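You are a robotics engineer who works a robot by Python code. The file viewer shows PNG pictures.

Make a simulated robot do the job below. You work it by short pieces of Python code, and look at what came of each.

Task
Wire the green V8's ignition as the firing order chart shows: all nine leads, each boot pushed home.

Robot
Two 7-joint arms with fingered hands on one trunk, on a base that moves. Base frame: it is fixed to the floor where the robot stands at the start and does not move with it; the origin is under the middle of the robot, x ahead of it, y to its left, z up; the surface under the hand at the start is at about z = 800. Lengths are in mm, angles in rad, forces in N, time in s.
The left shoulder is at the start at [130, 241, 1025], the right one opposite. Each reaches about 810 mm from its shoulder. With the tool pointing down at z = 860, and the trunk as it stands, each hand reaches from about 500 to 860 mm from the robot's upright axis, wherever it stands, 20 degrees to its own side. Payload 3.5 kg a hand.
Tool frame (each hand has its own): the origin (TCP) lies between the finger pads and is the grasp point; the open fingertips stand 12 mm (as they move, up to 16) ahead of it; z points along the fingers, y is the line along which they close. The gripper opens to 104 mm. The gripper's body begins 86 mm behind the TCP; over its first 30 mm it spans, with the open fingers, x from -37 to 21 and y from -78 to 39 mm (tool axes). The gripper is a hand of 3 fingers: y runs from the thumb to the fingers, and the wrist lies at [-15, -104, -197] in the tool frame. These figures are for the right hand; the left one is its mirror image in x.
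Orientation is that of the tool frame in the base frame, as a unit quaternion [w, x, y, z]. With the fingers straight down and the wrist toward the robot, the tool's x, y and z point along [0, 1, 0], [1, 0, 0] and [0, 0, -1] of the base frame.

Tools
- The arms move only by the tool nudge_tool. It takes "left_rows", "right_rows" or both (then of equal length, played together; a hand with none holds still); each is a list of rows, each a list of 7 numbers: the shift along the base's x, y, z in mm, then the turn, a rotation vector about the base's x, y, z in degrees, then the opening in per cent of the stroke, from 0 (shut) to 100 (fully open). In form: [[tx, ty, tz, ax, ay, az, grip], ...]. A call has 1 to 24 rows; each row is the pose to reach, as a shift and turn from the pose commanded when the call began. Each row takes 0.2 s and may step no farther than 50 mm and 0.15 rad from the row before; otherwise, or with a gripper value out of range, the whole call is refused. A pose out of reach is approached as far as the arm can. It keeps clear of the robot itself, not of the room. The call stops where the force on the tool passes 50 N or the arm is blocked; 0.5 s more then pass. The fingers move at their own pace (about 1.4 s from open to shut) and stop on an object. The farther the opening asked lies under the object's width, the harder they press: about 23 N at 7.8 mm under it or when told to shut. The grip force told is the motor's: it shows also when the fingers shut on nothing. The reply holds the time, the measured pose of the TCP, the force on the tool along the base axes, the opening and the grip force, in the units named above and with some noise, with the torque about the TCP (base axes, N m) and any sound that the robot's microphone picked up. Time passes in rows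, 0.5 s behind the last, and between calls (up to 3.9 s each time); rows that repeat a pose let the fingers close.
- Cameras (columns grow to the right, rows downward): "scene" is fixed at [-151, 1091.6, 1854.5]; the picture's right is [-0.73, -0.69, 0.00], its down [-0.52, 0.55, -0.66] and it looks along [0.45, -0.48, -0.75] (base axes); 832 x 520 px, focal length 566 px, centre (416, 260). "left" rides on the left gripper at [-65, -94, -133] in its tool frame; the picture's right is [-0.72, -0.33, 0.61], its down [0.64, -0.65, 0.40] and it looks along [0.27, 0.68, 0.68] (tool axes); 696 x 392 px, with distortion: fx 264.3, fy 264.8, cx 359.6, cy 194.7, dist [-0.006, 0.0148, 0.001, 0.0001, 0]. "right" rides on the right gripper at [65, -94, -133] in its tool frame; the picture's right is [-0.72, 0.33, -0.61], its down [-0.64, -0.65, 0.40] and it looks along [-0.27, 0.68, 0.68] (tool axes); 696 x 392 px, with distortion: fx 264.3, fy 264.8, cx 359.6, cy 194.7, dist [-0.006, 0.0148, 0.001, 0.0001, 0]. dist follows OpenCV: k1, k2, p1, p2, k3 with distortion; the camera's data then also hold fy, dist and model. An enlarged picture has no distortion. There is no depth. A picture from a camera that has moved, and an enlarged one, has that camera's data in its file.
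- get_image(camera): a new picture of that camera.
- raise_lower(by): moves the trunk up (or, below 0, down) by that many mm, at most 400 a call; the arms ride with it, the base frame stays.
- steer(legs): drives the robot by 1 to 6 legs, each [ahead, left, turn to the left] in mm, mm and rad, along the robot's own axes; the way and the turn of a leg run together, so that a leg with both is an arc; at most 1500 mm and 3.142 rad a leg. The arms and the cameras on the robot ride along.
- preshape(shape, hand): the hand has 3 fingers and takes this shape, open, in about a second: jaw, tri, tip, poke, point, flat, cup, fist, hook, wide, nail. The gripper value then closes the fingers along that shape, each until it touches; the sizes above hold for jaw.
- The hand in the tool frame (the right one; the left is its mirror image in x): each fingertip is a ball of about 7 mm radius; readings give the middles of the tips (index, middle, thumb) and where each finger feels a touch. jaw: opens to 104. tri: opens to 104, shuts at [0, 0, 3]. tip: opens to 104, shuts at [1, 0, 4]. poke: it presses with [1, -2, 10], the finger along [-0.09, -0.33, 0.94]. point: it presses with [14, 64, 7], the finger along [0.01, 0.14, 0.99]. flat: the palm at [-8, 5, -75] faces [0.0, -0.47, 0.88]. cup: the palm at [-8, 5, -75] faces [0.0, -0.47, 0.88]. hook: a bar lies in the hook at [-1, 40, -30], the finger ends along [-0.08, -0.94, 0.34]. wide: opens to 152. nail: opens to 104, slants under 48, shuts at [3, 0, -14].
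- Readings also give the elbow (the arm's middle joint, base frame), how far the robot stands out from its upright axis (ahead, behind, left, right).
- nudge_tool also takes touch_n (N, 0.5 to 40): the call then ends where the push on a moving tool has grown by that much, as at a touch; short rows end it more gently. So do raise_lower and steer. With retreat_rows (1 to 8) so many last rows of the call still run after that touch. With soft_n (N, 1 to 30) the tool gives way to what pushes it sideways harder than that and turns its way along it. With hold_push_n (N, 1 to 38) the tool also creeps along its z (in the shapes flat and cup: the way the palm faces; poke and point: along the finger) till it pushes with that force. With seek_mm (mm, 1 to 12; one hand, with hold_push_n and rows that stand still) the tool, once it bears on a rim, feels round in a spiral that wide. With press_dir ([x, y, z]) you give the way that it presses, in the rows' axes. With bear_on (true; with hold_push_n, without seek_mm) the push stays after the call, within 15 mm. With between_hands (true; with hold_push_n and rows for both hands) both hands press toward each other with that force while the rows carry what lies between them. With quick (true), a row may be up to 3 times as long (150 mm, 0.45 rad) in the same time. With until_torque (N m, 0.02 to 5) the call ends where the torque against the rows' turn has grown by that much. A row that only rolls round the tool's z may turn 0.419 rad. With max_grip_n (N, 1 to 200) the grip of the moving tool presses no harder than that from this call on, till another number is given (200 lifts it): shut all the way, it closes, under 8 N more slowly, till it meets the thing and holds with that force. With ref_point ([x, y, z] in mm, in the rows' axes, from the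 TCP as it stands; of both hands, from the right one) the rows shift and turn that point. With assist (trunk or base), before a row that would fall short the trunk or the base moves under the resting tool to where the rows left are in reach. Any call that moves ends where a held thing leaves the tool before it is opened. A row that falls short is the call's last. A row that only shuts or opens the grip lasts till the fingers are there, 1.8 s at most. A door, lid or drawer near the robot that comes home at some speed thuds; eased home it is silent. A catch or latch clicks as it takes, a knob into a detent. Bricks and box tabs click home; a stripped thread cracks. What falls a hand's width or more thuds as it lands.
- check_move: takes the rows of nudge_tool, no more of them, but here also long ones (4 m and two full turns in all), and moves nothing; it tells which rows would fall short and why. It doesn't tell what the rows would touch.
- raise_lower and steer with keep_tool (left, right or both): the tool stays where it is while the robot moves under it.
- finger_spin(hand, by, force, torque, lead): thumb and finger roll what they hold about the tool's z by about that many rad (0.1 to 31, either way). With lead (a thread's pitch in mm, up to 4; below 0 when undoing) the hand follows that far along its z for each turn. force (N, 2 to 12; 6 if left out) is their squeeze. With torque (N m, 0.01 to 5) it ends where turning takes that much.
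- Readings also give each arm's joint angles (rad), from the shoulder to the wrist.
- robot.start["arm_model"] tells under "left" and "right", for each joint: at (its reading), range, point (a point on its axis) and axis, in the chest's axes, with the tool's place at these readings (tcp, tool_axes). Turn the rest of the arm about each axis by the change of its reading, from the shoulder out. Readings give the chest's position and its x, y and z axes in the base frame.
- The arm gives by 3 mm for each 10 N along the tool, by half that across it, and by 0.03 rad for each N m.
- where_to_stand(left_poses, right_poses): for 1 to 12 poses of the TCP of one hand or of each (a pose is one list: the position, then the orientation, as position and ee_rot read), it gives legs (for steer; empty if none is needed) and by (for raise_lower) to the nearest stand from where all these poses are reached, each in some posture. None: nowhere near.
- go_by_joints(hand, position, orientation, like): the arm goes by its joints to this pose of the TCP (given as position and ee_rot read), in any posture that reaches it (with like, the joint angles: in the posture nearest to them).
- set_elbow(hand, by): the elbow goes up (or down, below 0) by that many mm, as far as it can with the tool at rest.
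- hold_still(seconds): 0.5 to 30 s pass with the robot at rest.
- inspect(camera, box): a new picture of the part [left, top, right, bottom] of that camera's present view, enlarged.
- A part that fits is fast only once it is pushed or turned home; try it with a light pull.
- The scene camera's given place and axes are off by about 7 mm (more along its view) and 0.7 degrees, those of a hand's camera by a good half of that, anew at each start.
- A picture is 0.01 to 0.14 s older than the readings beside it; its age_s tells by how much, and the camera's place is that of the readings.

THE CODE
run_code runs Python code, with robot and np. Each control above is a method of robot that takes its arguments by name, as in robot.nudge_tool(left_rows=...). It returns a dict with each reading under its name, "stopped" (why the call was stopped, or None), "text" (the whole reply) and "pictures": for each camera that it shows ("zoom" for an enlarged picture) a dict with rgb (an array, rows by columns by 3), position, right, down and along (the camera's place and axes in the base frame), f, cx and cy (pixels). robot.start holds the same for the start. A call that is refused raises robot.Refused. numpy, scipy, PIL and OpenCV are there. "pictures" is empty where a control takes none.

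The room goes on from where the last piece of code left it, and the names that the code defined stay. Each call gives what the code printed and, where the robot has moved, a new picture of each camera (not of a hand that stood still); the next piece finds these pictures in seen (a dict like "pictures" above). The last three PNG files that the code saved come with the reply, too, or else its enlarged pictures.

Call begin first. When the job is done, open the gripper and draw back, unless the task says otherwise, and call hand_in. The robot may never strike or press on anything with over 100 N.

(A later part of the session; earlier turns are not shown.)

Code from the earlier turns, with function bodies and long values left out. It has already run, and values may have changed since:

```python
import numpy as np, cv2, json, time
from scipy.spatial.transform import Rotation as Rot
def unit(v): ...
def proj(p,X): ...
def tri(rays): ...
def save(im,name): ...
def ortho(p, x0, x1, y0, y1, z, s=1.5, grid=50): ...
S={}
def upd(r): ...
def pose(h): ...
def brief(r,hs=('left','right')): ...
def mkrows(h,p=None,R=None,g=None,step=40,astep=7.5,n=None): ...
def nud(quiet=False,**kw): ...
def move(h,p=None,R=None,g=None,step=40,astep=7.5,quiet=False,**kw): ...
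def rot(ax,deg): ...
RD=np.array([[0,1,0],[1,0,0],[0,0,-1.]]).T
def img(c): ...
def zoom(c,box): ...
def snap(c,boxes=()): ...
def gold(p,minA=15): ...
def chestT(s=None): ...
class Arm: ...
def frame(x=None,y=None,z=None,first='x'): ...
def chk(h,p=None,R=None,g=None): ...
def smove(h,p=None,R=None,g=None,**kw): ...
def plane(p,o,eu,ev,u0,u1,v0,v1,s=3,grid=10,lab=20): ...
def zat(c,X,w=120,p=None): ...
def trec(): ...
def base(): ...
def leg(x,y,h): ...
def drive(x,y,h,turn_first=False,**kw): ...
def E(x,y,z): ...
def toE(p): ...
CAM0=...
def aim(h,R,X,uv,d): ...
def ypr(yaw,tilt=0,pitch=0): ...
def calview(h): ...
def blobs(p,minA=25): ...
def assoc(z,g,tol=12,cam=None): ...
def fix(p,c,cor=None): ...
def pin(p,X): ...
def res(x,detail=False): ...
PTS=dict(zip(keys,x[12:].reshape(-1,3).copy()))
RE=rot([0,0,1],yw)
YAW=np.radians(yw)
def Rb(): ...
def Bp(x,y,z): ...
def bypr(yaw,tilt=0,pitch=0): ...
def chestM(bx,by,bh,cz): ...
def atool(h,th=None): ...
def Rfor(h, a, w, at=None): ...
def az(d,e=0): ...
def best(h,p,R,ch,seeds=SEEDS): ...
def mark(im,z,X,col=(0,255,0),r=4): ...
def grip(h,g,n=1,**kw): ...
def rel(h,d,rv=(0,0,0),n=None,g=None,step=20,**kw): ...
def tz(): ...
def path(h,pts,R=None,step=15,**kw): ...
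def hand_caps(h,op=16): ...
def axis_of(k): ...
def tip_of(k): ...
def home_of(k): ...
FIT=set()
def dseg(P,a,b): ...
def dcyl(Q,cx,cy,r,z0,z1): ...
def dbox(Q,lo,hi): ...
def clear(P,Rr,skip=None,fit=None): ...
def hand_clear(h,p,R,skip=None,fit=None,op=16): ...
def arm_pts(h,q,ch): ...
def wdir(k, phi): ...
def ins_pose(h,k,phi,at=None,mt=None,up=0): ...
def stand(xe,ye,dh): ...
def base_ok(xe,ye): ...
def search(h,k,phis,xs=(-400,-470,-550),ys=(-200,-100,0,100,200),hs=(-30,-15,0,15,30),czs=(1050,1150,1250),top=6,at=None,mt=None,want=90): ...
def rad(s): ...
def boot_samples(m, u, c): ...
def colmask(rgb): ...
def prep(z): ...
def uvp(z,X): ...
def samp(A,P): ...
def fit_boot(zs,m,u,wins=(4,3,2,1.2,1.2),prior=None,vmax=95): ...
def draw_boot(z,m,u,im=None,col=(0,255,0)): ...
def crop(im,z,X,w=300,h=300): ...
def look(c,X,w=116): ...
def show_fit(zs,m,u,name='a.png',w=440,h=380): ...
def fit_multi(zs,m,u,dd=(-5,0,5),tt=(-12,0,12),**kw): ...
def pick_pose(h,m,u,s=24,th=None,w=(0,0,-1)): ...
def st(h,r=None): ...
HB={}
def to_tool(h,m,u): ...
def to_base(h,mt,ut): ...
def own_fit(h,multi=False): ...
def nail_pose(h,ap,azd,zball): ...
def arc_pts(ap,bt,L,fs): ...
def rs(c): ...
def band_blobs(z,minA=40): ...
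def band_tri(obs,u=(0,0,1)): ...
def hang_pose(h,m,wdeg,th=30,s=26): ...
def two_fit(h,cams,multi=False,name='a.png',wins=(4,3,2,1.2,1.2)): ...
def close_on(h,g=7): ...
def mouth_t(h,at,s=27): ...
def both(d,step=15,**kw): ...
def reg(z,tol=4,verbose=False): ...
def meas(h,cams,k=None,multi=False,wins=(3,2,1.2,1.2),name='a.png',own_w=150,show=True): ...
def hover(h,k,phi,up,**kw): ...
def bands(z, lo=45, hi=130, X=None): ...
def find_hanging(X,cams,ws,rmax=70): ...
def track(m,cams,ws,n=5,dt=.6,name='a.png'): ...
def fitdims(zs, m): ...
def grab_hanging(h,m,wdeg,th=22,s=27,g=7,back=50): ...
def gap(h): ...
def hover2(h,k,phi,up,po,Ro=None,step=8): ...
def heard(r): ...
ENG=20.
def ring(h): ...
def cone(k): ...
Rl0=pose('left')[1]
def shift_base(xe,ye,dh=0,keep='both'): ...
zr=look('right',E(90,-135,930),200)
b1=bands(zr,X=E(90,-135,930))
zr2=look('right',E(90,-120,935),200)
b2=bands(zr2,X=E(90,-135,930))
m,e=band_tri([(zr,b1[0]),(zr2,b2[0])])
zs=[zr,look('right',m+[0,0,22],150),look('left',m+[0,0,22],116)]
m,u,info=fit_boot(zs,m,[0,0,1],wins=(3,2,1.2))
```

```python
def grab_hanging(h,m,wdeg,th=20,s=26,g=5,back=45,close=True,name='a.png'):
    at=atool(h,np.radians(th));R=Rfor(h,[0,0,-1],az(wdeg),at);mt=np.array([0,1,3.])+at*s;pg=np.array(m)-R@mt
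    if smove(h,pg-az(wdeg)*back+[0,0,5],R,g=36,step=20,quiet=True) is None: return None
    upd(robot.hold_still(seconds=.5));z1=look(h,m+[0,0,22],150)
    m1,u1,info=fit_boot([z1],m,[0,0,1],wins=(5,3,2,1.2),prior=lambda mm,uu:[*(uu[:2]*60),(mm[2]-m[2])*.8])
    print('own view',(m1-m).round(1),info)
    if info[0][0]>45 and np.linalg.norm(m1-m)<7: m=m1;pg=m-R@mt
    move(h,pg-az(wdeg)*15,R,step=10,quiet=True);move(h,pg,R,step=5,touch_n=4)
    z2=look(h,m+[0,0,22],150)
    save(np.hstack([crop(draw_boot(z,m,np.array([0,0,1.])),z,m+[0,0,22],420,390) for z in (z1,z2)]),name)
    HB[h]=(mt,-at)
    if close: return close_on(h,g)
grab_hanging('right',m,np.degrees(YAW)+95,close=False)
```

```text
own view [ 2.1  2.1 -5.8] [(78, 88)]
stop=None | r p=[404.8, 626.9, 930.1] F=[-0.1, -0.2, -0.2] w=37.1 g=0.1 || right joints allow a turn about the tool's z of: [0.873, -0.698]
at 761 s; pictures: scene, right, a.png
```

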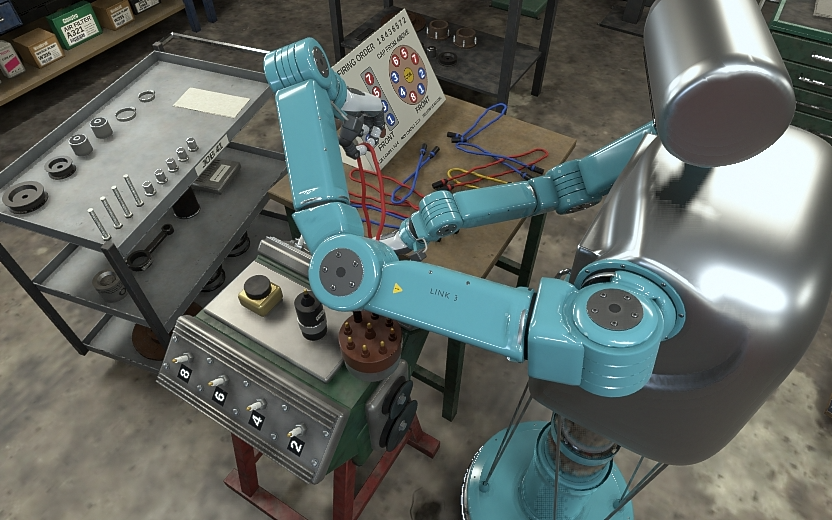

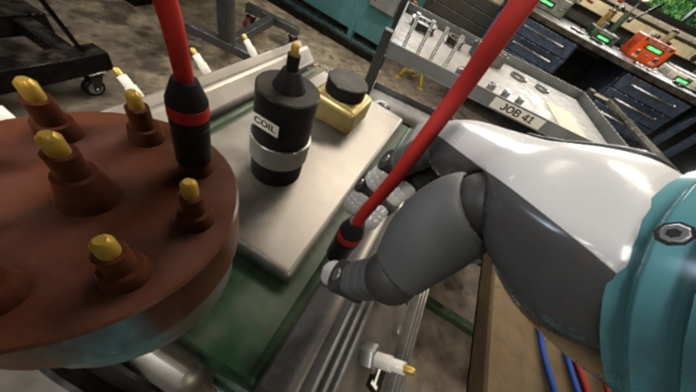

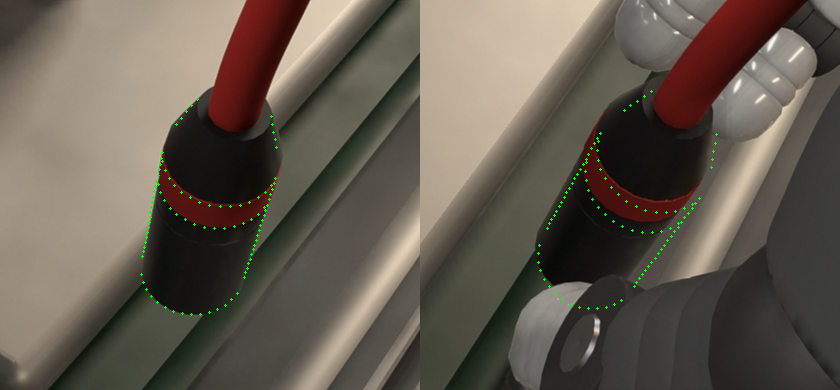

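```python
z2=look('right',m+[0,0,22],150)
m3,u3,info=fit_boot([zs[0],zs[1],z2],m,[0,0,1],wins=(4,3,2,1.2));print(toE(m3),np.round(u3,2).tolist(),info)
p_,R_=pose('right');print('in tool s26',(m3+[0,0,26]-p_)@R_)
move('right',m3-R_@HB['right'][0],step=3)
r=close_on('right',5)
upd(robot.hold_still(seconds=3));st('right',S);print(S['right_grip_force'],S['right_grip_width'])
meas('right',['right','left']);
```

```text
[  66.3 -107.5  903.6] [-0.01, 0.0, 1.0] [(48, 88), (59, 87), (38, 80)]
in tool s26 [1.9 1.  1.3]
stop=None | r p=[406.6, 628.1, 931.4] F=[0.0, -0.2, 0.2] w=37.1 g=0.1 || right joints allow a turn about the tool's z of: [0.873, -0.873]
stop=None | r p=[406.7, 628.0, 931.6] F=[0.6, -0.4, 1.2] w=11.9 g=13.3 || right joints allow a turn about the tool's z of: [0.873, -0.873]
 tips [[9.0, 14.1, 4.0], [-9.2, 12.1, 4.4], [-0.3, -9.7, 2.2]] touch [[5.9, 9.4, 3.0], [-6.4, 8.7, 8.3], [0.2, -4.7, 2.2]]
 tips [[9.1, 14.2, 2.9], [-9.2, 12.1, 4.4], [-0.3, -9.7, 2.2]] touch [[6.6, 9.6, 3.2], [-4.6, 8.7, 7.8], [0.6, -5.4, 1.8]]
15.5 12.5
 in hand: mouth [-4.8 -0.6 26. ] s26 [2.5 2.2 1.2] a [-0.278, -0.11, 0.954] [(48, 64), (44, 65)] [None, None] w 12.5
at 768 s; pictures: scene, right, a.png
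```

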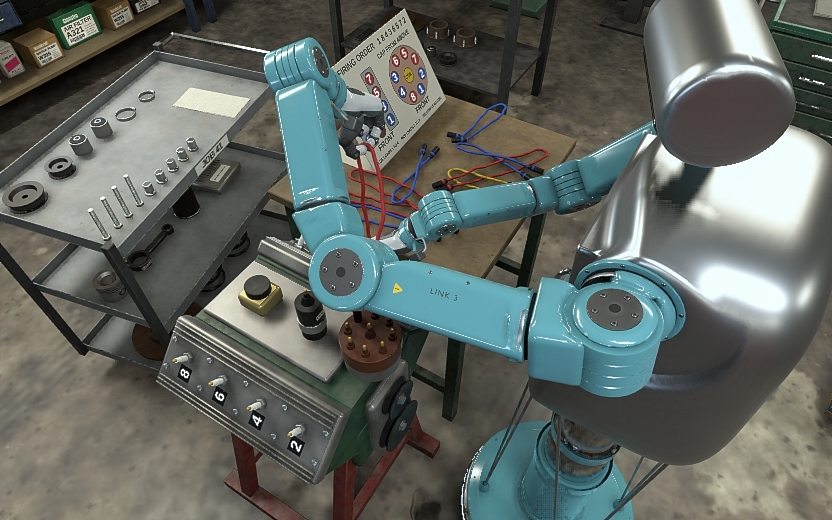

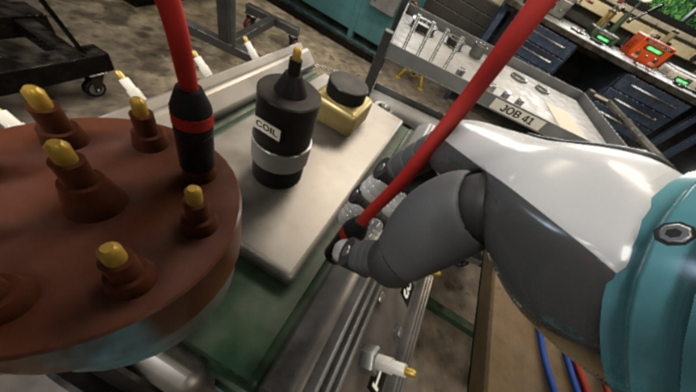

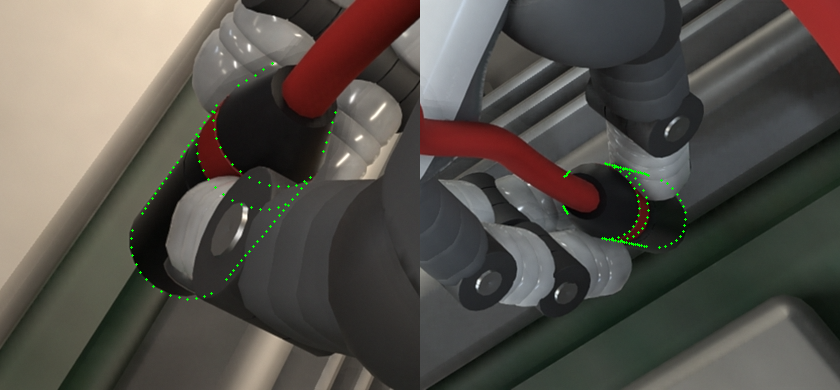

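```python
rel('left',[0,0,-25],step=8,quiet=True)
mt,ut=HB['right']
for phi in (-45,-30,0,30):
    p,R=ins_pose('right','p5',phi,-ut,mt,ENG+15);print(phi,hand_clear('right',p,R,'p5'),toE(p+R@[65,-94,-133]),toE(p+R@[-15,-104,-197]),chk('right',p,R)[0],np.degrees(Rot.from_matrix(R@pose('right')[1].T).magnitude()).round())
Rl=pose('left')[1];print(chk('left',E(160,-150,1100),Rl))
```

```text
-45 (57.4, 'table') [ 153.1 -289.1 1019.2] [ 101.2 -372.7  989.1] False 50.0
-30 (54.2, 'table') [ 173.5 -273.8 1034.6] [ 102.5 -345.9 1015.8] False 59.0
0 (54.0, 'table') [ 227.3 -256.6 1051.7] [ 133.7 -297.6 1064.2] False 82.0
30 (61.6, 'table') [ 286.  -260.8 1047.5] [ 194.8 -266.7 1095. ] False 108.0
(True, 'every row is in reach\nleft fingertips at the last pose, as now bent (base frame): [[502.0, 602.0, 1112.0], [513.0, 611.0, 1157.0], [500.0, 618.0, 1113.0]]')
at 769 s; pictures: scene, left
```

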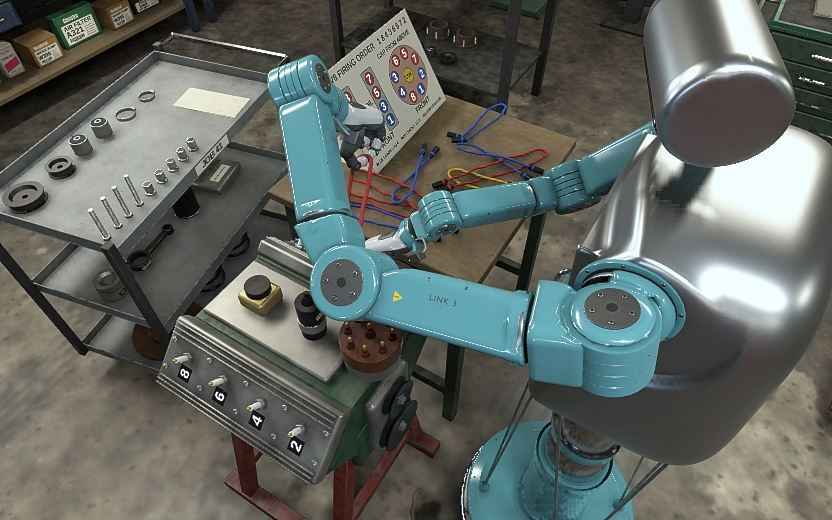

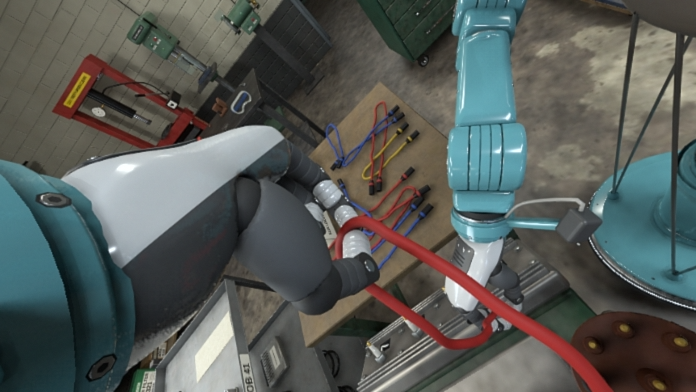

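```python
r=upd(robot.raise_lower(by=-140,keep_tool='both'));brief(r);print(S['chest position'])
r=hover2('right','p5',-40,18,E(160,-150,1105),step=8)
if r is not None:
    upd(robot.hold_still(seconds=2));st('right',S)
    meas('right',['right','left'],'p5',own_w=200)
```

```text
stop=None | l p=[425.7, 605.6, 1227.7] F=[0.5, -0.1, 0.3] w=0.2 g=8.0 | r p=[404.8, 628.6, 933.2] F=[-0.8, 0.0, -0.5] w=12.2 g=14.2
[-13.3, 472.9, 1198.5]
stop=None | l p=[489.7, 607.5, 1123.7] F=[0.7, -0.6, 1.0] w=0.3 g=8.2 | r p=[571.5, 548.9, 887.6] F=[-0.1, 0.0, -0.7] w=11.7 g=19.2 || left joints allow a turn about the tool's z of: [0.349, -2.967] / right joints allow a turn about the tool's z of: [1.396, -0.524]
stop=None | l p=[507.8, 608.2, 1106.3] F=[0.4, 0.2, 0.6] w=0.3 g=8.7 | r p=[608.5, 534.8, 876.3] F=[0.4, -0.4, -0.2] w=11.7 g=19.5 || left joints allow a turn about the tool's z of: [0.175, -2.793] / right joints allow a turn about the tool's z of: [1.222, -0.524]
gap 272
 tips [[8.3, 12.6, 3.5], [-9.5, 11.5, 2.7], [0.0, -9.9, 2.1]] touch [[6.3, 10.2, 2.7], [-5.0, 7.6, 6.9], [-0.2, -5.1, 2.6]]
 in hand: mouth [-8.4  0.2 28.3] s26 [0.5 3.7 4.1] a [-0.344, -0.137, 0.929] [(52, 61), (9, 15)] [(1, [-1.6, 0.5]), None] w 11.7
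 to p5 : above tip 13.4 lateral(E) [ 1.6 -2.9 -2.9] tilt 4.1
at 781 s; pictures: scene, right, left, a.png
```

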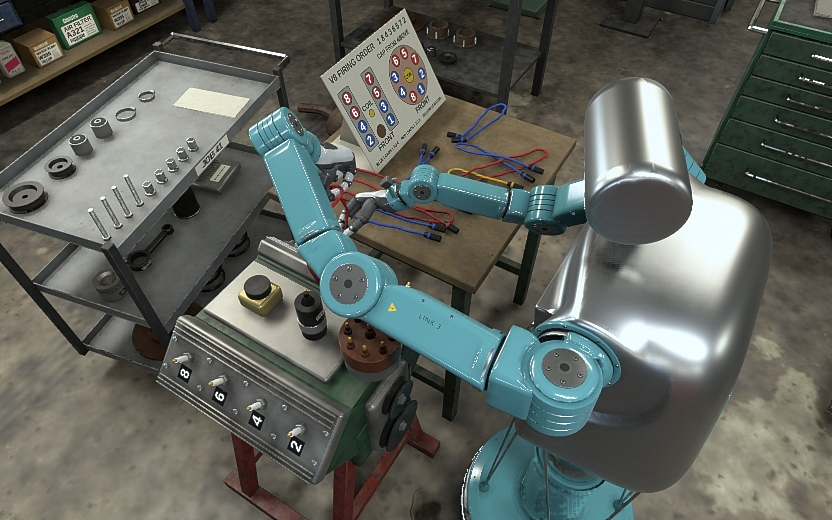

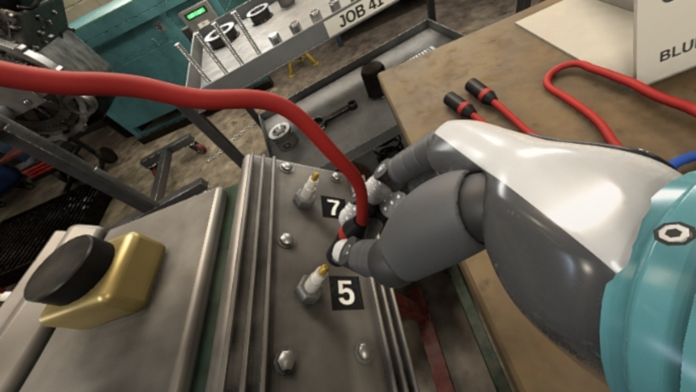

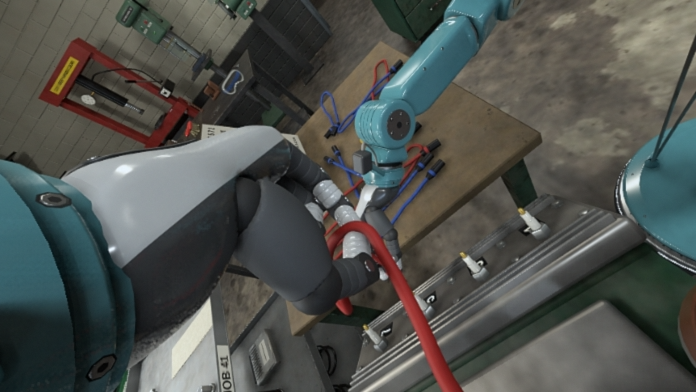

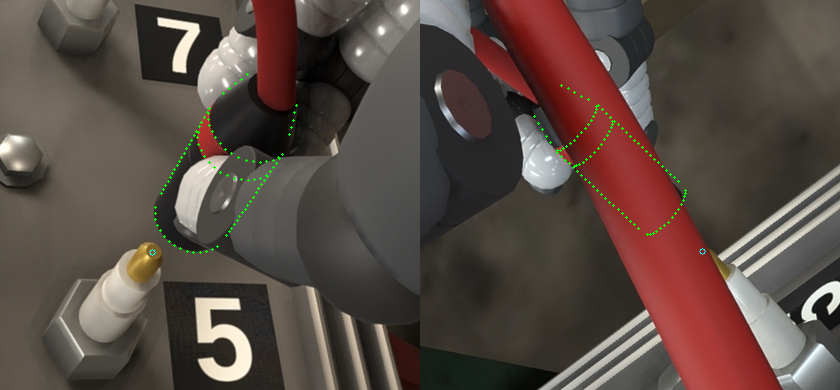

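```python
def campic(h,p,R):
    t,Rc=CAM0[h];Rw=R@Rc
    return dict(position=p+R@t,right=Rw[:,0],down=Rw[:,1],along=Rw[:,2],f=264.3,cx=359.6,cy=194.7)
pl,Rl=pose('left')
for d,a in [((0,0,0),0),((0,0,0),30),((30,0,0),30),((30,20,0),30),((50,20,0),40),((40,0,0),0)]:
    p=pl+RE@np.array(d,float);R=rot([0,0,1],a)@Rl
    print(d,a,proj(campic('left',p,R),PTS['p5']),chk('left',p,R)[0],np.linalg.norm(p+[0,0,20]-cone('p5')).round(),np.linalg.norm(p+[0,0,20]-cone('c5')).round())
```

```text
(0, 0, 0) 0 [412.2 296. ] True 285.0 222.0
(0, 0, 0) 30 [420.8 262.9] True 285.0 222.0
(30, 0, 0) 30 [438.7 260.8] True 278.0 240.0
(30, 20, 0) 30 [437.6 248.2] True 284.0 229.0
(50, 20, 0) 40 [458.8 242.1] True 281.0 243.0
(40, 0, 0) 0 [432.2 281.1] False 276.0 246.0
at 782 s; pictures: scene
```

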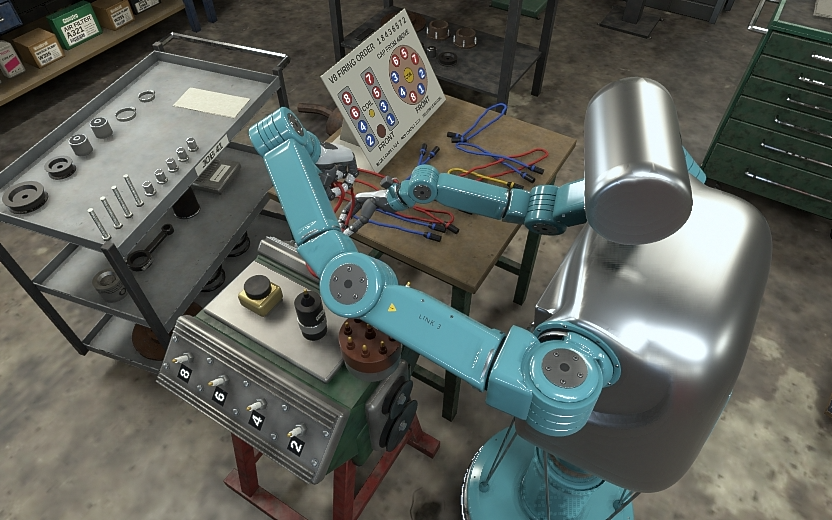

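```python
move('left',pl+RE@[50,20,0],rot([0,0,1],40)@Rl,step=6,astep=4)
upd(robot.hold_still(seconds=1))
meas('right',['right','left'],'p5',own_w=200);
```

```text
stop=None | l p=[551.5, 639.2, 1105.7] F=[0.0, -0.9, 0.4] w=0.2 g=8.0 || left joints allow a turn about the tool's z of: [0.349, -1.745]
 in hand: mouth [-7.5  0.2 28.2] s26 [0.4 3.2 3.6] a [-0.306, -0.116, 0.945] [(51, 61), (46, 59)] [(1, [-1.7, 0.5]), (2, [-0.9, 0.7])] w 11.7
 to p5 : above tip 13.8 lateral(E) [ 2.  -2.4 -2.4] tilt 1.5
at 786 s; pictures: scene, left, a.png
```

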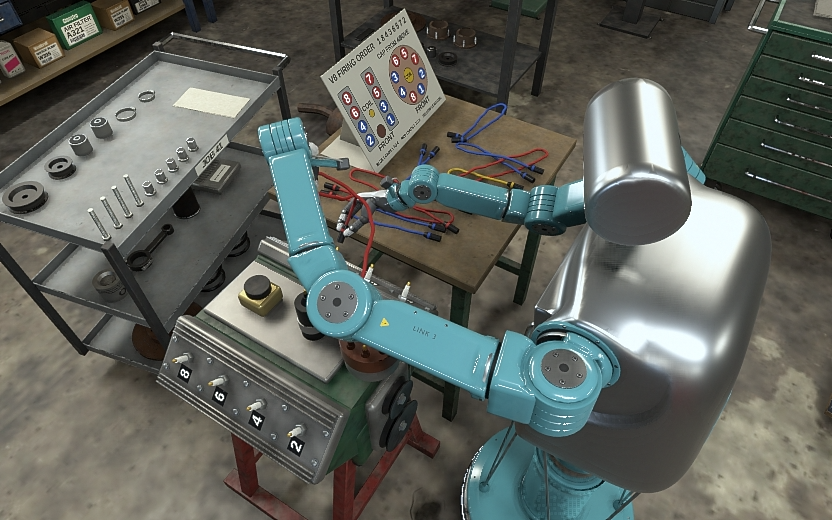

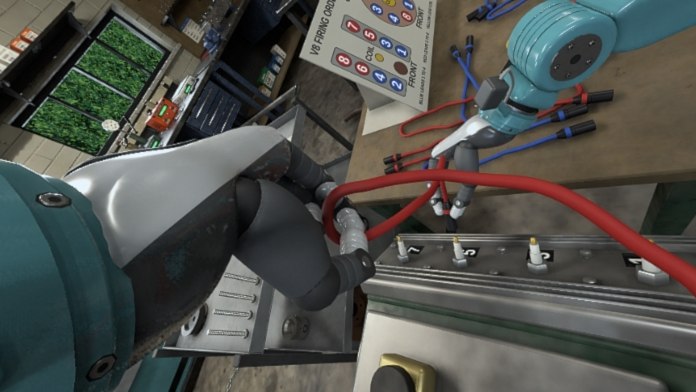

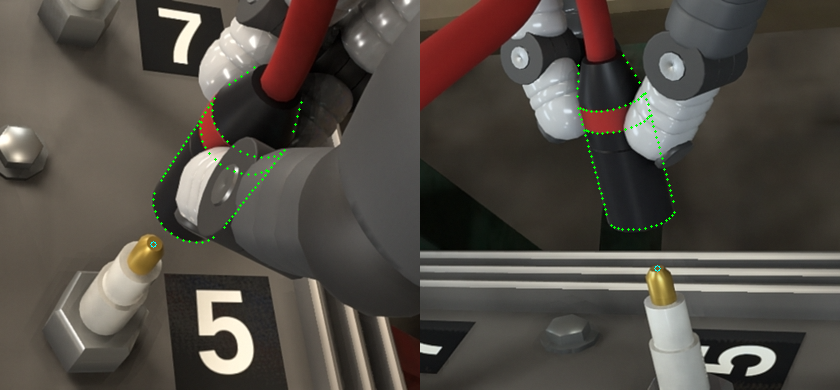

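```python
def align(h,k,above,tilt=True,step=4):
    m,u=to_base(h,*HB[h]);a=axis_of(k);p,R=pose(h)
    c=np.cross(-u,a);ang=np.degrees(np.arcsin(min(1,np.linalg.norm(c))))
    dR=rot(c,ang) if tilt and ang>1 else np.eye(3);R2=dR@R
    return move(h,tip_of(k)-a*above-R2@HB[h][0],R2,step=step,astep=2,quiet=True)
def depth(h,k): m,u=to_base(h,*HB[h]);return float((m-tip_of(k))@axis_of(k))
align('right','p5',7)
meas('right',['right','left'],'p5',own_w=200,name='b.png')
align('right','p5',3,tilt=False)
r=rel('right',axis_of('p5')*16,step=2,touch_n=3);print('depth',depth('right','p5'))
meas('right',['right','left'],'p5',own_w=200);
```

```text
in hand: mouth [-9.   1.8 27.9] s26 [-1.4  5.1  3.3] a [-0.295, -0.127, 0.947] [(53, 61), (62, 72)] [None, (2, [-0.8, 0.7])] w 11.8
 to p5 : above tip 6.8 lateral(E) [-0.2 -0.7 -0.7] tilt 0.5
stop=stopped in row 8 (right hand): the force on the tool changed by as much as was asked; the commanded pose now lies on the row's line, as far along as the tool got | r p=[600.3, 553.7, 861.5] F=[-0.4, 0.1, -0.3] w=11.3 g=18.7 || right joints allow a turn about the tool's z of: [1.222, -0.524] / stopped in row 8 (right hand): the force on the tool changed by as much as was asked; the commanded pose now lies on the row's line, as far along as the tool got
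depth 10.963772028334825
 in hand: mouth [-8.4  2.2 30. ] s26 [-1.4  6.3  5.3] a [-0.271, -0.158, 0.95] [(33, 54), (60, 69)] [None, None] w 11.3
 to p5 : above tip -12.7 lateral(E) [ 0.6 -0.3 -0.3] tilt 3.0
at 794 s; pictures: scene, right, b.png, a.png
```

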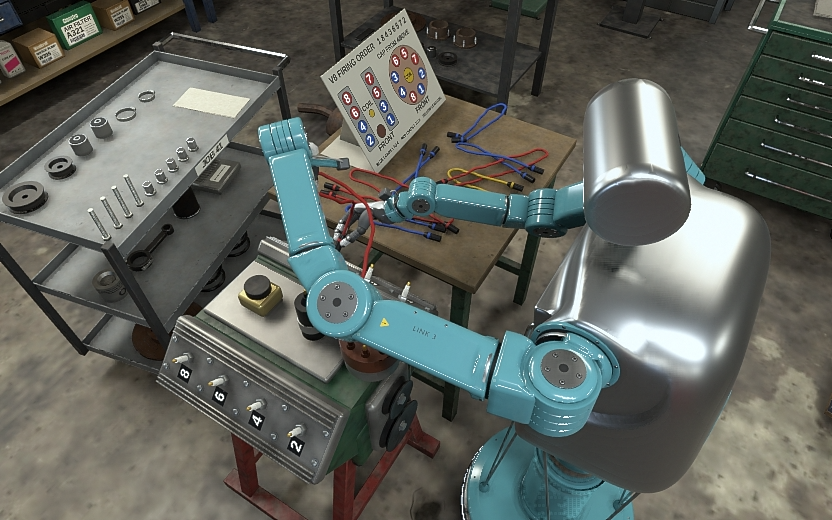

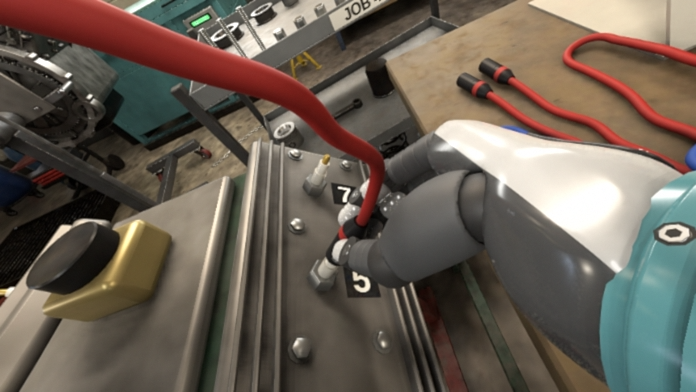

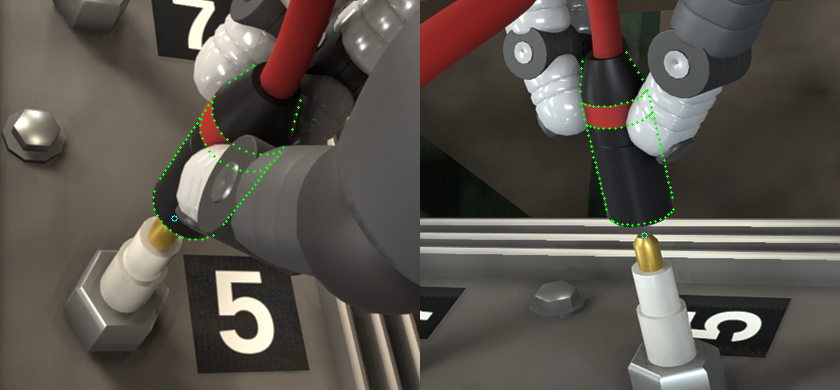

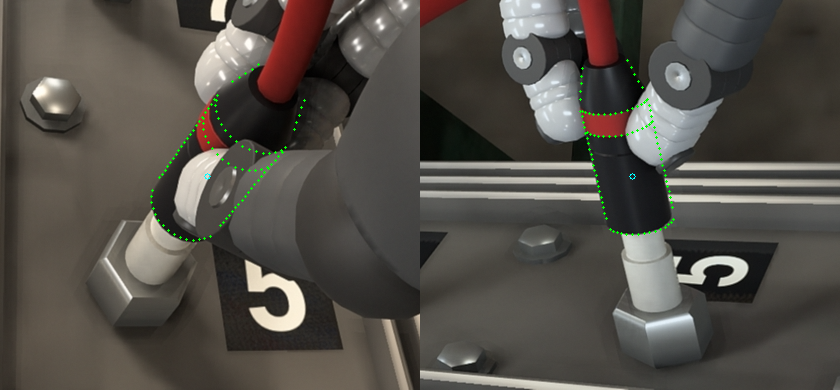

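```python
def push_home(h,k,fmax=27,maxtrav=16):
    a=axis_of(k);p0=pose(h)[0];d0=depth(h,k);snapped=False
    r=nud(quiet=True,**{h+'_rows':[[0,0,0,0,0,0,0]]*2},max_grip_n=22)
    for i in range(14):
        F=np.array(S[h+'_contact_force']);Fl=F-a*(F@a);lat=Fl*.1;lat*=min(1,.6/(np.linalg.norm(lat)+1e-9))
        stp=3. if -F@a<11 else 2.
        r=nud(quiet=True,**{h+'_rows':[[*map(float,lat+a*stp*t),0,0,0,0] for t in (.5,1,1)]})
        F=np.array(S[h+'_contact_force']);tr=(pose(h)[0]-p0)@a;hd=heard(r)
        print('  depth~%.1f F=%.1f side=%.1f w=%.1f g=%.0f'%(d0+tr,-F@a,np.linalg.norm(F-a*(F@a)),S[h+'_grip_width'],S[h+'_grip_force']),hd or '')
        if any('snap' in x for x in hd): snapped=True
        if r['stopped'] or -F@a>fmax or tr>maxtrav or (snapped and -F@a>14): break
    f=max(0,-F@a)
    r=nud(quiet=True,**{h+'_rows':[[*map(float,-a*f*.33*t),0,0,0,0] for t in (.5,1,1)]})
    print('  snapped',snapped,'F after easing',S[h+'_contact_force']);return snapped
def let_go(h,g=24):
    nud(quiet=True,**{h+'_rows':[[0,0,0,0,0,0,x] for x in (8,14,20,g,g)]},max_grip_n=200)
ok=push_home('right','p5')
if ok:
    a=axis_of('p5');p0=pose('right')[0]
    r=rel('right',-a*6,step=1,touch_n=4);print('pull: moved',(p0-pose('right')[0])@a,heard(r))
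    let_go('right')
meas('right',['right','left'],'p5',own_w=200,wins=(5,3,2,1.2));
```

```text
depth~13.6 F=4.0 side=2.7 w=11.0 g=22 
  depth~13.6 F=4.9 side=2.2 w=11.0 g=22 
  depth~15.9 F=7.4 side=3.5 w=11.1 g=22 
  depth~16.9 F=10.8 side=2.8 w=10.7 g=22 
  depth~17.1 F=12.3 side=2.5 w=11.2 g=22 
  depth~17.7 F=14.4 side=2.7 w=11.6 g=22 
  depth~23.8 F=12.1 side=2.6 w=11.7 g=22 ['heard: snap']
  depth~24.1 F=13.7 side=3.3 w=12.2 g=22 
  depth~23.6 F=15.9 side=1.6 w=12.0 g=22 
  snapped True F after easing [0.6, -8.1, 6.1]
stop=None | r p=[599.8, 560.5, 854.2] F=[3.8, -1.2, 0.5] w=11.9 g=22.1 || right joints allow a turn about the tool's z of: [1.222, -0.524]
pull: moved 0.6978192768022616 []
 in hand: mouth [-6.5  4.3 28.7] s26 [1.  8.  4.1] a [-0.288, -0.139, 0.947] [(33, 78), (87, 94)] [None, None] w 24.1
 to p5 : above tip -21.9 lateral(E) [ 0.6 -0.1 -0.1] tilt 1.5
at 807 s; pictures: scene, right, a.png
```

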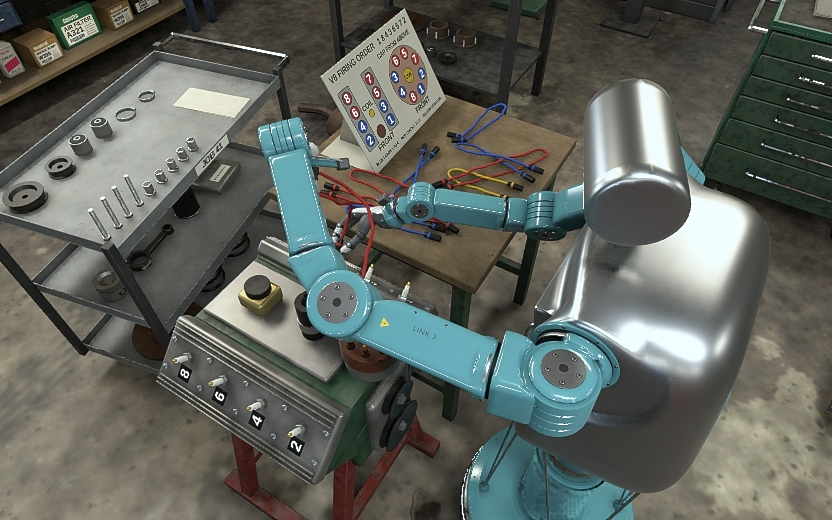

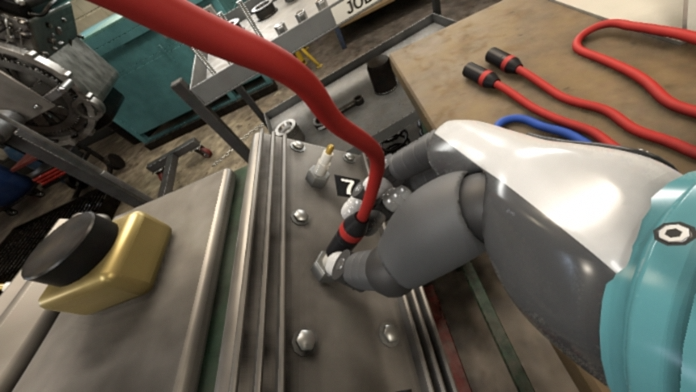

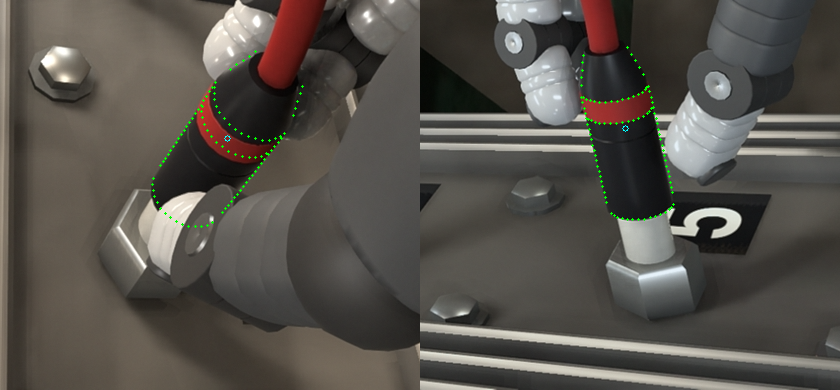

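```python
FIT.add('p5')
def retreat(h,k,d=45):
    p,R=pose(h);a=axis_of(k);w=unit(R[:,2]-a*(R[:,2]@a))
    return path(h,[p-a*18-w*8,p-a*d-w*30],step=8,quiet=True)
retreat('right','p5')
smove('right',E(120,-380,1000),ypr(0,25),g=36,step=20)
Rl=pose('left')[1]
r=path('left',[E(280,-40,1060),E(325,35,985)],ypr(-25,0,15),step=6)
save(look('scene',E(200,-40,930),330)['rgb'],'a.png')
```

```text
stop=None | r p=[513.8, 372.7, 998.0] F=[0.1, -0.3, -0.1] w=37.0 g=0.1 || right joints allow a turn about the tool's z of: [2.793, -2.269]
stop=None | l p=[602.6, 753.5, 1047.5] F=[0.7, -0.5, -0.8] w=0.2 g=8.2 || left joints allow a turn about the tool's z of: [0.349, -1.745]
stop=None | l p=[626.7, 823.1, 985.2] F=[0.1, -3.1, -0.5] w=0.2 g=7.4 || left joints allow a turn about the tool's z of: [0.349, -1.396]
at 823 s; pictures: scene, right, left, a.png
```

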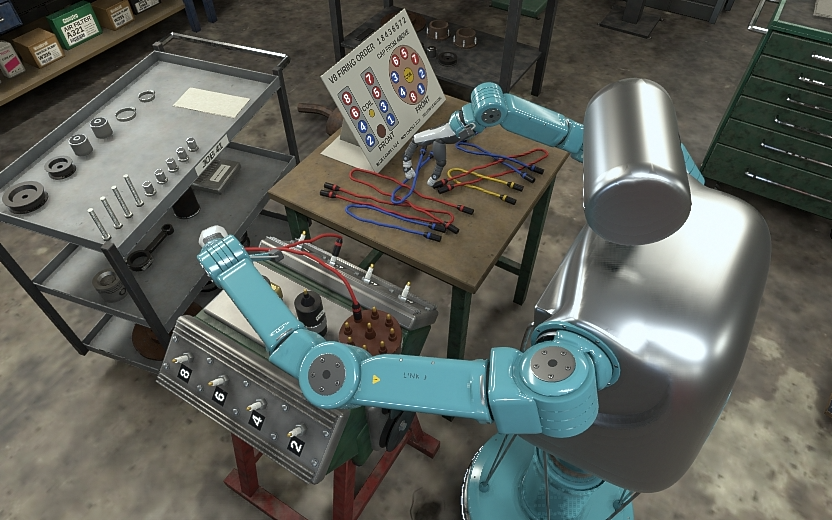

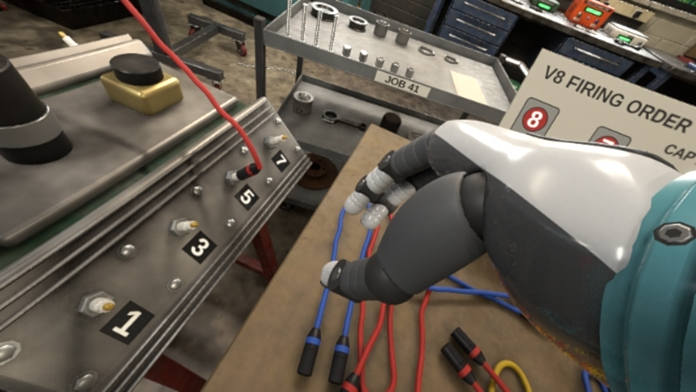

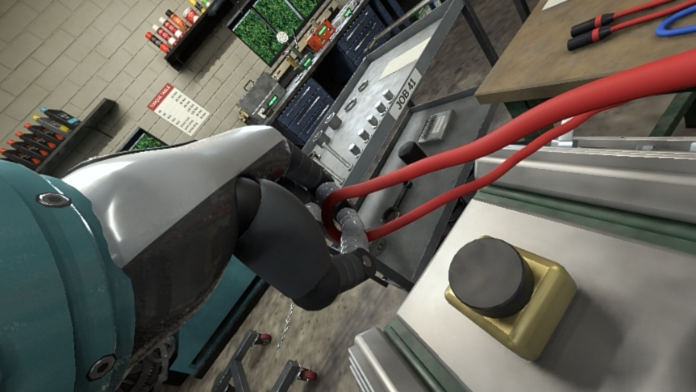

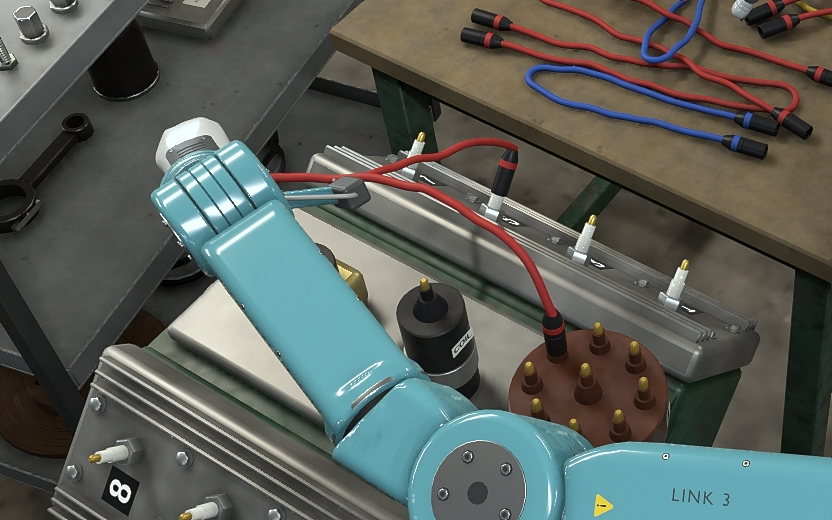

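```python
path('left',[E(315,10,965)],step=6)
nud(left_rows=[[0,0,0,0,0,0,g] for g in (10,25,45,45,45)])
save(look('left',pose('left')[0],300)['rgb'],'b.png')
path('left',[E(310,10,1020),E(200,60,1150)],step=12)
smove('left',E(0,180,1200),ypr(0,-10),step=25)
save(look('scene',E(200,-40,930),330)['rgb'],'a.png')
```

```text
stop=None | l p=[622.6, 800.4, 965.7] F=[0.1, 0.2, 0.1] w=0.2 g=7.8 || left joints allow a turn about the tool's z of: [0.349, -1.571]
stop=None | l p=[622.7, 800.6, 965.7] F=[0.0, -0.1, 0.4] w=47.2 g=0.0 || left joints allow a turn about the tool's z of: [0.349, -1.571]
stop=None | l p=[498.5, 821.4, 1151.4] F=[0.1, 1.1, 0.1] w=44.8 g=0.1 || left joints allow a turn about the tool's z of: [1.396, -2.443]
stop=None | l p=[279.8, 894.5, 1199.1] F=[-0.2, -0.3, 0.4] w=44.8 g=0.1 || left joints allow a turn about the tool's z of: [1.92, -2.269]
at 835 s; pictures: scene, left, b.png, a.png
```

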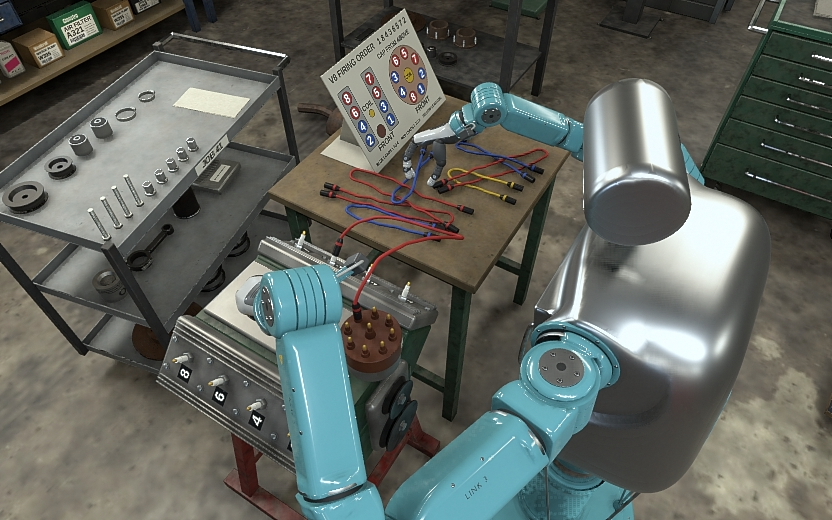

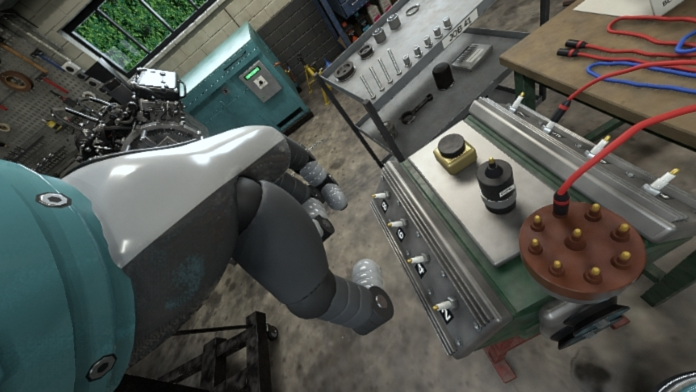

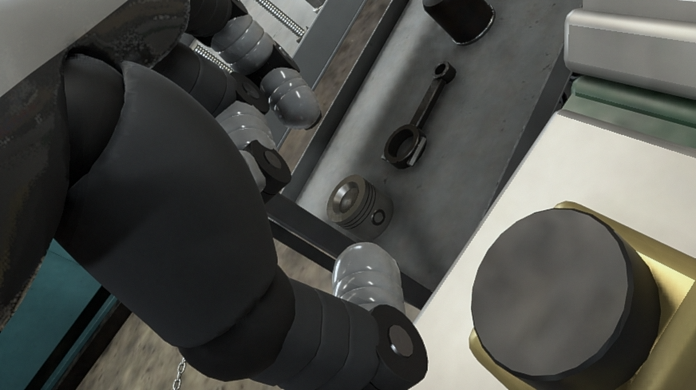

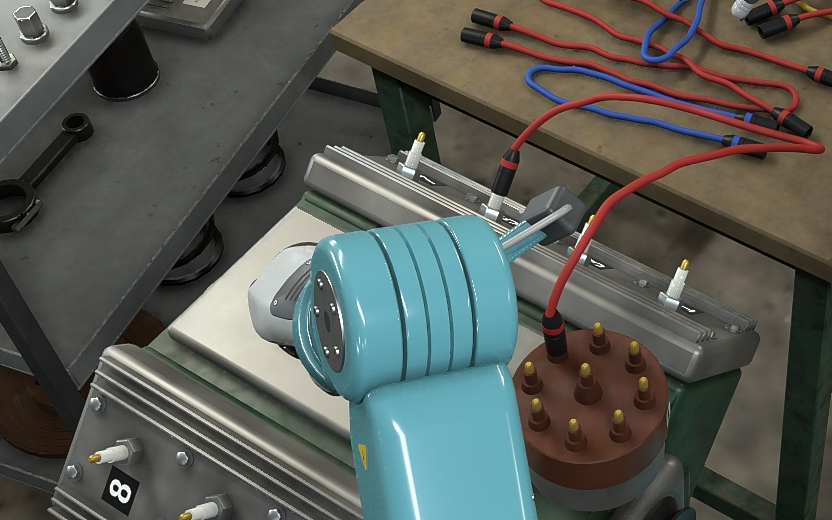

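```python
def park(zl=1260,zr=None):
    zr=zr or zl
    for h,sg,z in(('left',1,zl),('right',-1,zr)):
        p=pose(h)[0]
        if p[2]<z: smove(h,[p[0],p[1],min(z,p[2]+150)],step=25,quiet=True)
        smove(h,Bp(400,sg*260,z),bypr(0,-sg*20),step=30,quiet=True)
smove('right',E(60,-480,1100),ypr(0,25),step=25,quiet=True)
smove('left',E(-80,150,1230),ypr(0,-15),step=25,quiet=True)
r=upd(robot.steer(legs=[[-120,0,0]]))
save(look('scene',E(100,-150,950),380)['rgb'],'b.png')
smove('right',Bp(450,-280,1100),bypr(0,20),step=30,quiet=True)
drive(-40,-30,YAW)
upd(robot.preshape(shape='nail',hand='right'));grip('right',18,2)
Rn=rot([0,0,1],80)@RD
smove('right',[455,-170,900],Rn)
z=look('right',[495,-120,803],230);save(ortho(z,440,560,-200,-60,803,s=5,grid=10),'a.png');print(S['chest position'])
```

```text
stop=None | l p=[221.8, 365.7, 1231.7] F=[-0.2, -0.5, -0.5] w=44.8 g=0.0 | r p=[462.0, -203.0, 1099.5] F=[-0.2, -0.7, -1.2] w=37.0 g=0.1
base [-41.5, -27.4, 0.223]
stop=None | r p=[461.9, -202.9, 1099.7] F=[0.3, -0.2, -0.4] w=18.8 g=0.1 || right joints allow a turn about the tool's z of: [2.618, -3.491]
[[2.5, 14.6, -14.1], [-10.0, -3.1, -48.3], [2.7, -17.7, -16.3]] None
stop=None | r p=[452.8, -168.9, 901.0] F=[0.2, 0.3, -0.4] w=19.8 g=0.1 || right joints allow a turn about the tool's z of: [1.745, -2.793]
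[4.3, -13.7, 1198.4]
at 849 s; pictures: scene, right, left, b.png, a.png
```

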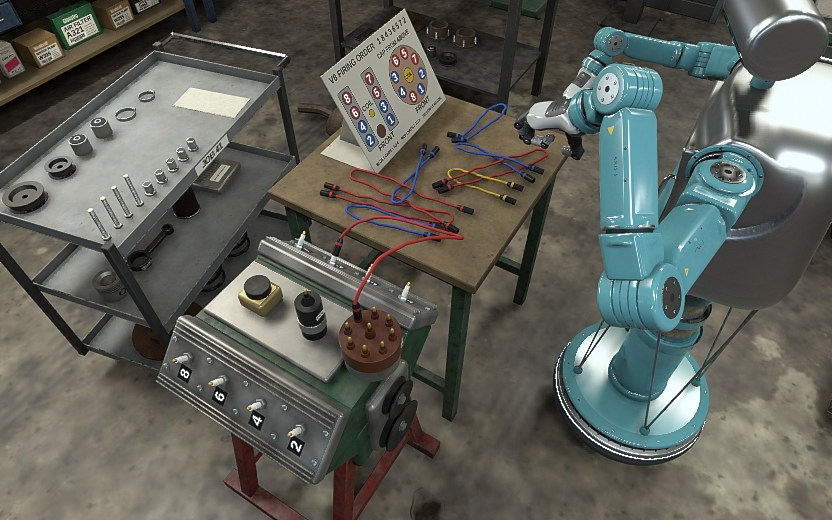

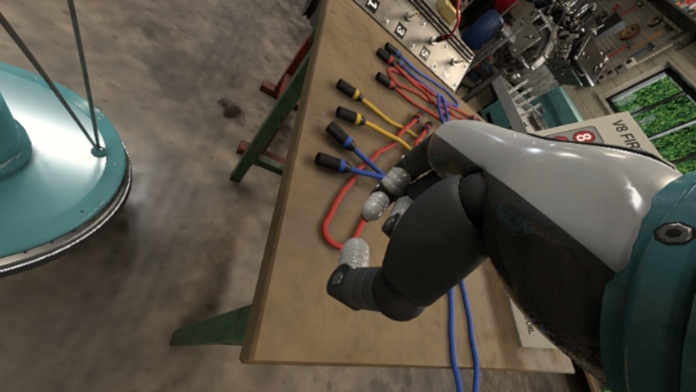

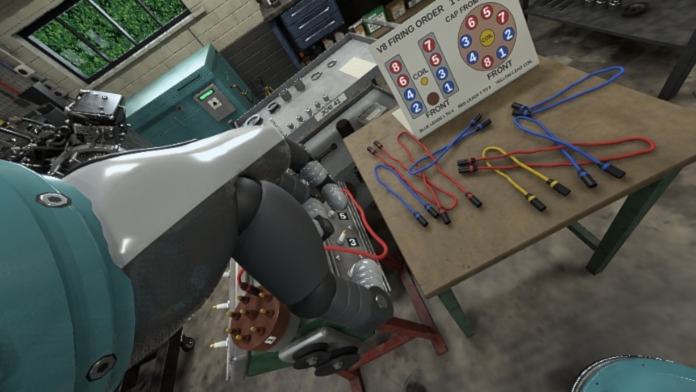

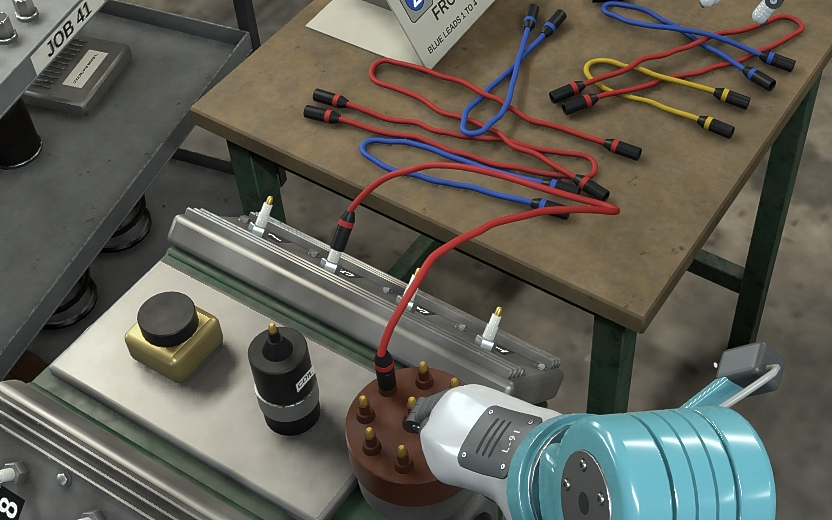

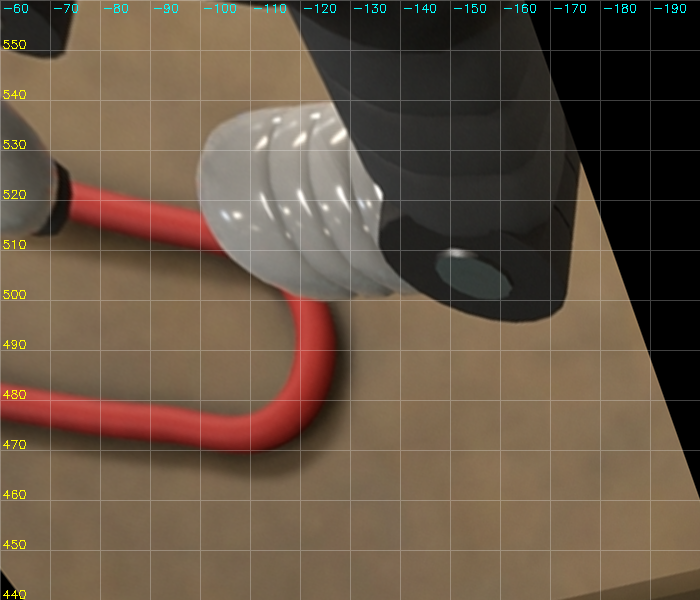

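```python
def nail_pinch(h,ap,azd,g=18,lift=15):
    pn,Rn=nail_pose(h,ap,azd,807)
    if smove(h,pn+[0,0,50],Rn,g=g,step=25,quiet=True) is None: return None
    move(h,pn+[0,0,14],Rn,step=8,touch_n=2,quiet=True)
    r=move(h,pn+[0,0,-6],Rn,step=4,touch_n=3,quiet=True);st(h,r)
    nud(quiet=True,**{h+'_rows':[[0,0,0,0,0,0,g]]*3},hold_push_n=3)
    r=nud(**{h+'_rows':[[0,0,0,0,0,0,0]]*8},hold_push_n=3,max_grip_n=6)
    r=rel(h,[0,0,lift],step=6);st(h,r)
    return look(h,pose(h)[0]+[0,0,12],150)
z=nail_pinch('right',[491,-123],82);save(z['rgb'],'a.png')
def tbl(): return zoom('scene',[310,90,600,270])['rgb']
path('right',[[488,-190,815]],step=8)
save(tbl(),'b.png')
```

```text
stop=stopped in row 6 (right hand): the force on the tool changed by as much as was asked; the commanded pose now lies on the row's line, as far along as the tool got | r p=[493.7, -122.4, 793.0] F=[-0.6, -0.1, 2.5] w=18.9 g=0.0 || right joints allow a turn about the tool's z of: [4.363, -2.094] / stopped in row 6 (right hand): the force on the tool changed by as much as was asked; the commanded pose now lies on the row's line, as far along as the tool got
 tips [[2.9, 16.5, -14.1], [-8.8, -3.5, -47.5], [1.5, -17.6, -14.5]] touch [[6.5, 13.3, -6.8], None, [2.4, -17.5, -7.5]]
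stop=None | r p=[494.2, -123.2, 794.7] F=[-0.2, -0.1, 1.8] w=0.7 g=5.6 || right joints allow a turn about the tool's z of: [4.363, -2.094]
stop=None | r p=[492.8, -121.5, 807.4] F=[-0.3, 0.3, -0.3] w=0.6 g=5.8 || right joints allow a turn about the tool's z of: [2.967, -2.269]
 tips [[3.3, 4.2, -13.6], [-8.2, -1.8, -58.8], [3.1, -11.8, -15.3]] touch None
stop=None | r p=[488.5, -190.1, 815.6] F=[0.4, 0.5, -0.2] w=0.5 g=5.8 || right joints allow a turn about the tool's z of: [4.712, -2.269]
at 860 s; pictures: scene, right, a.png, b.png
```

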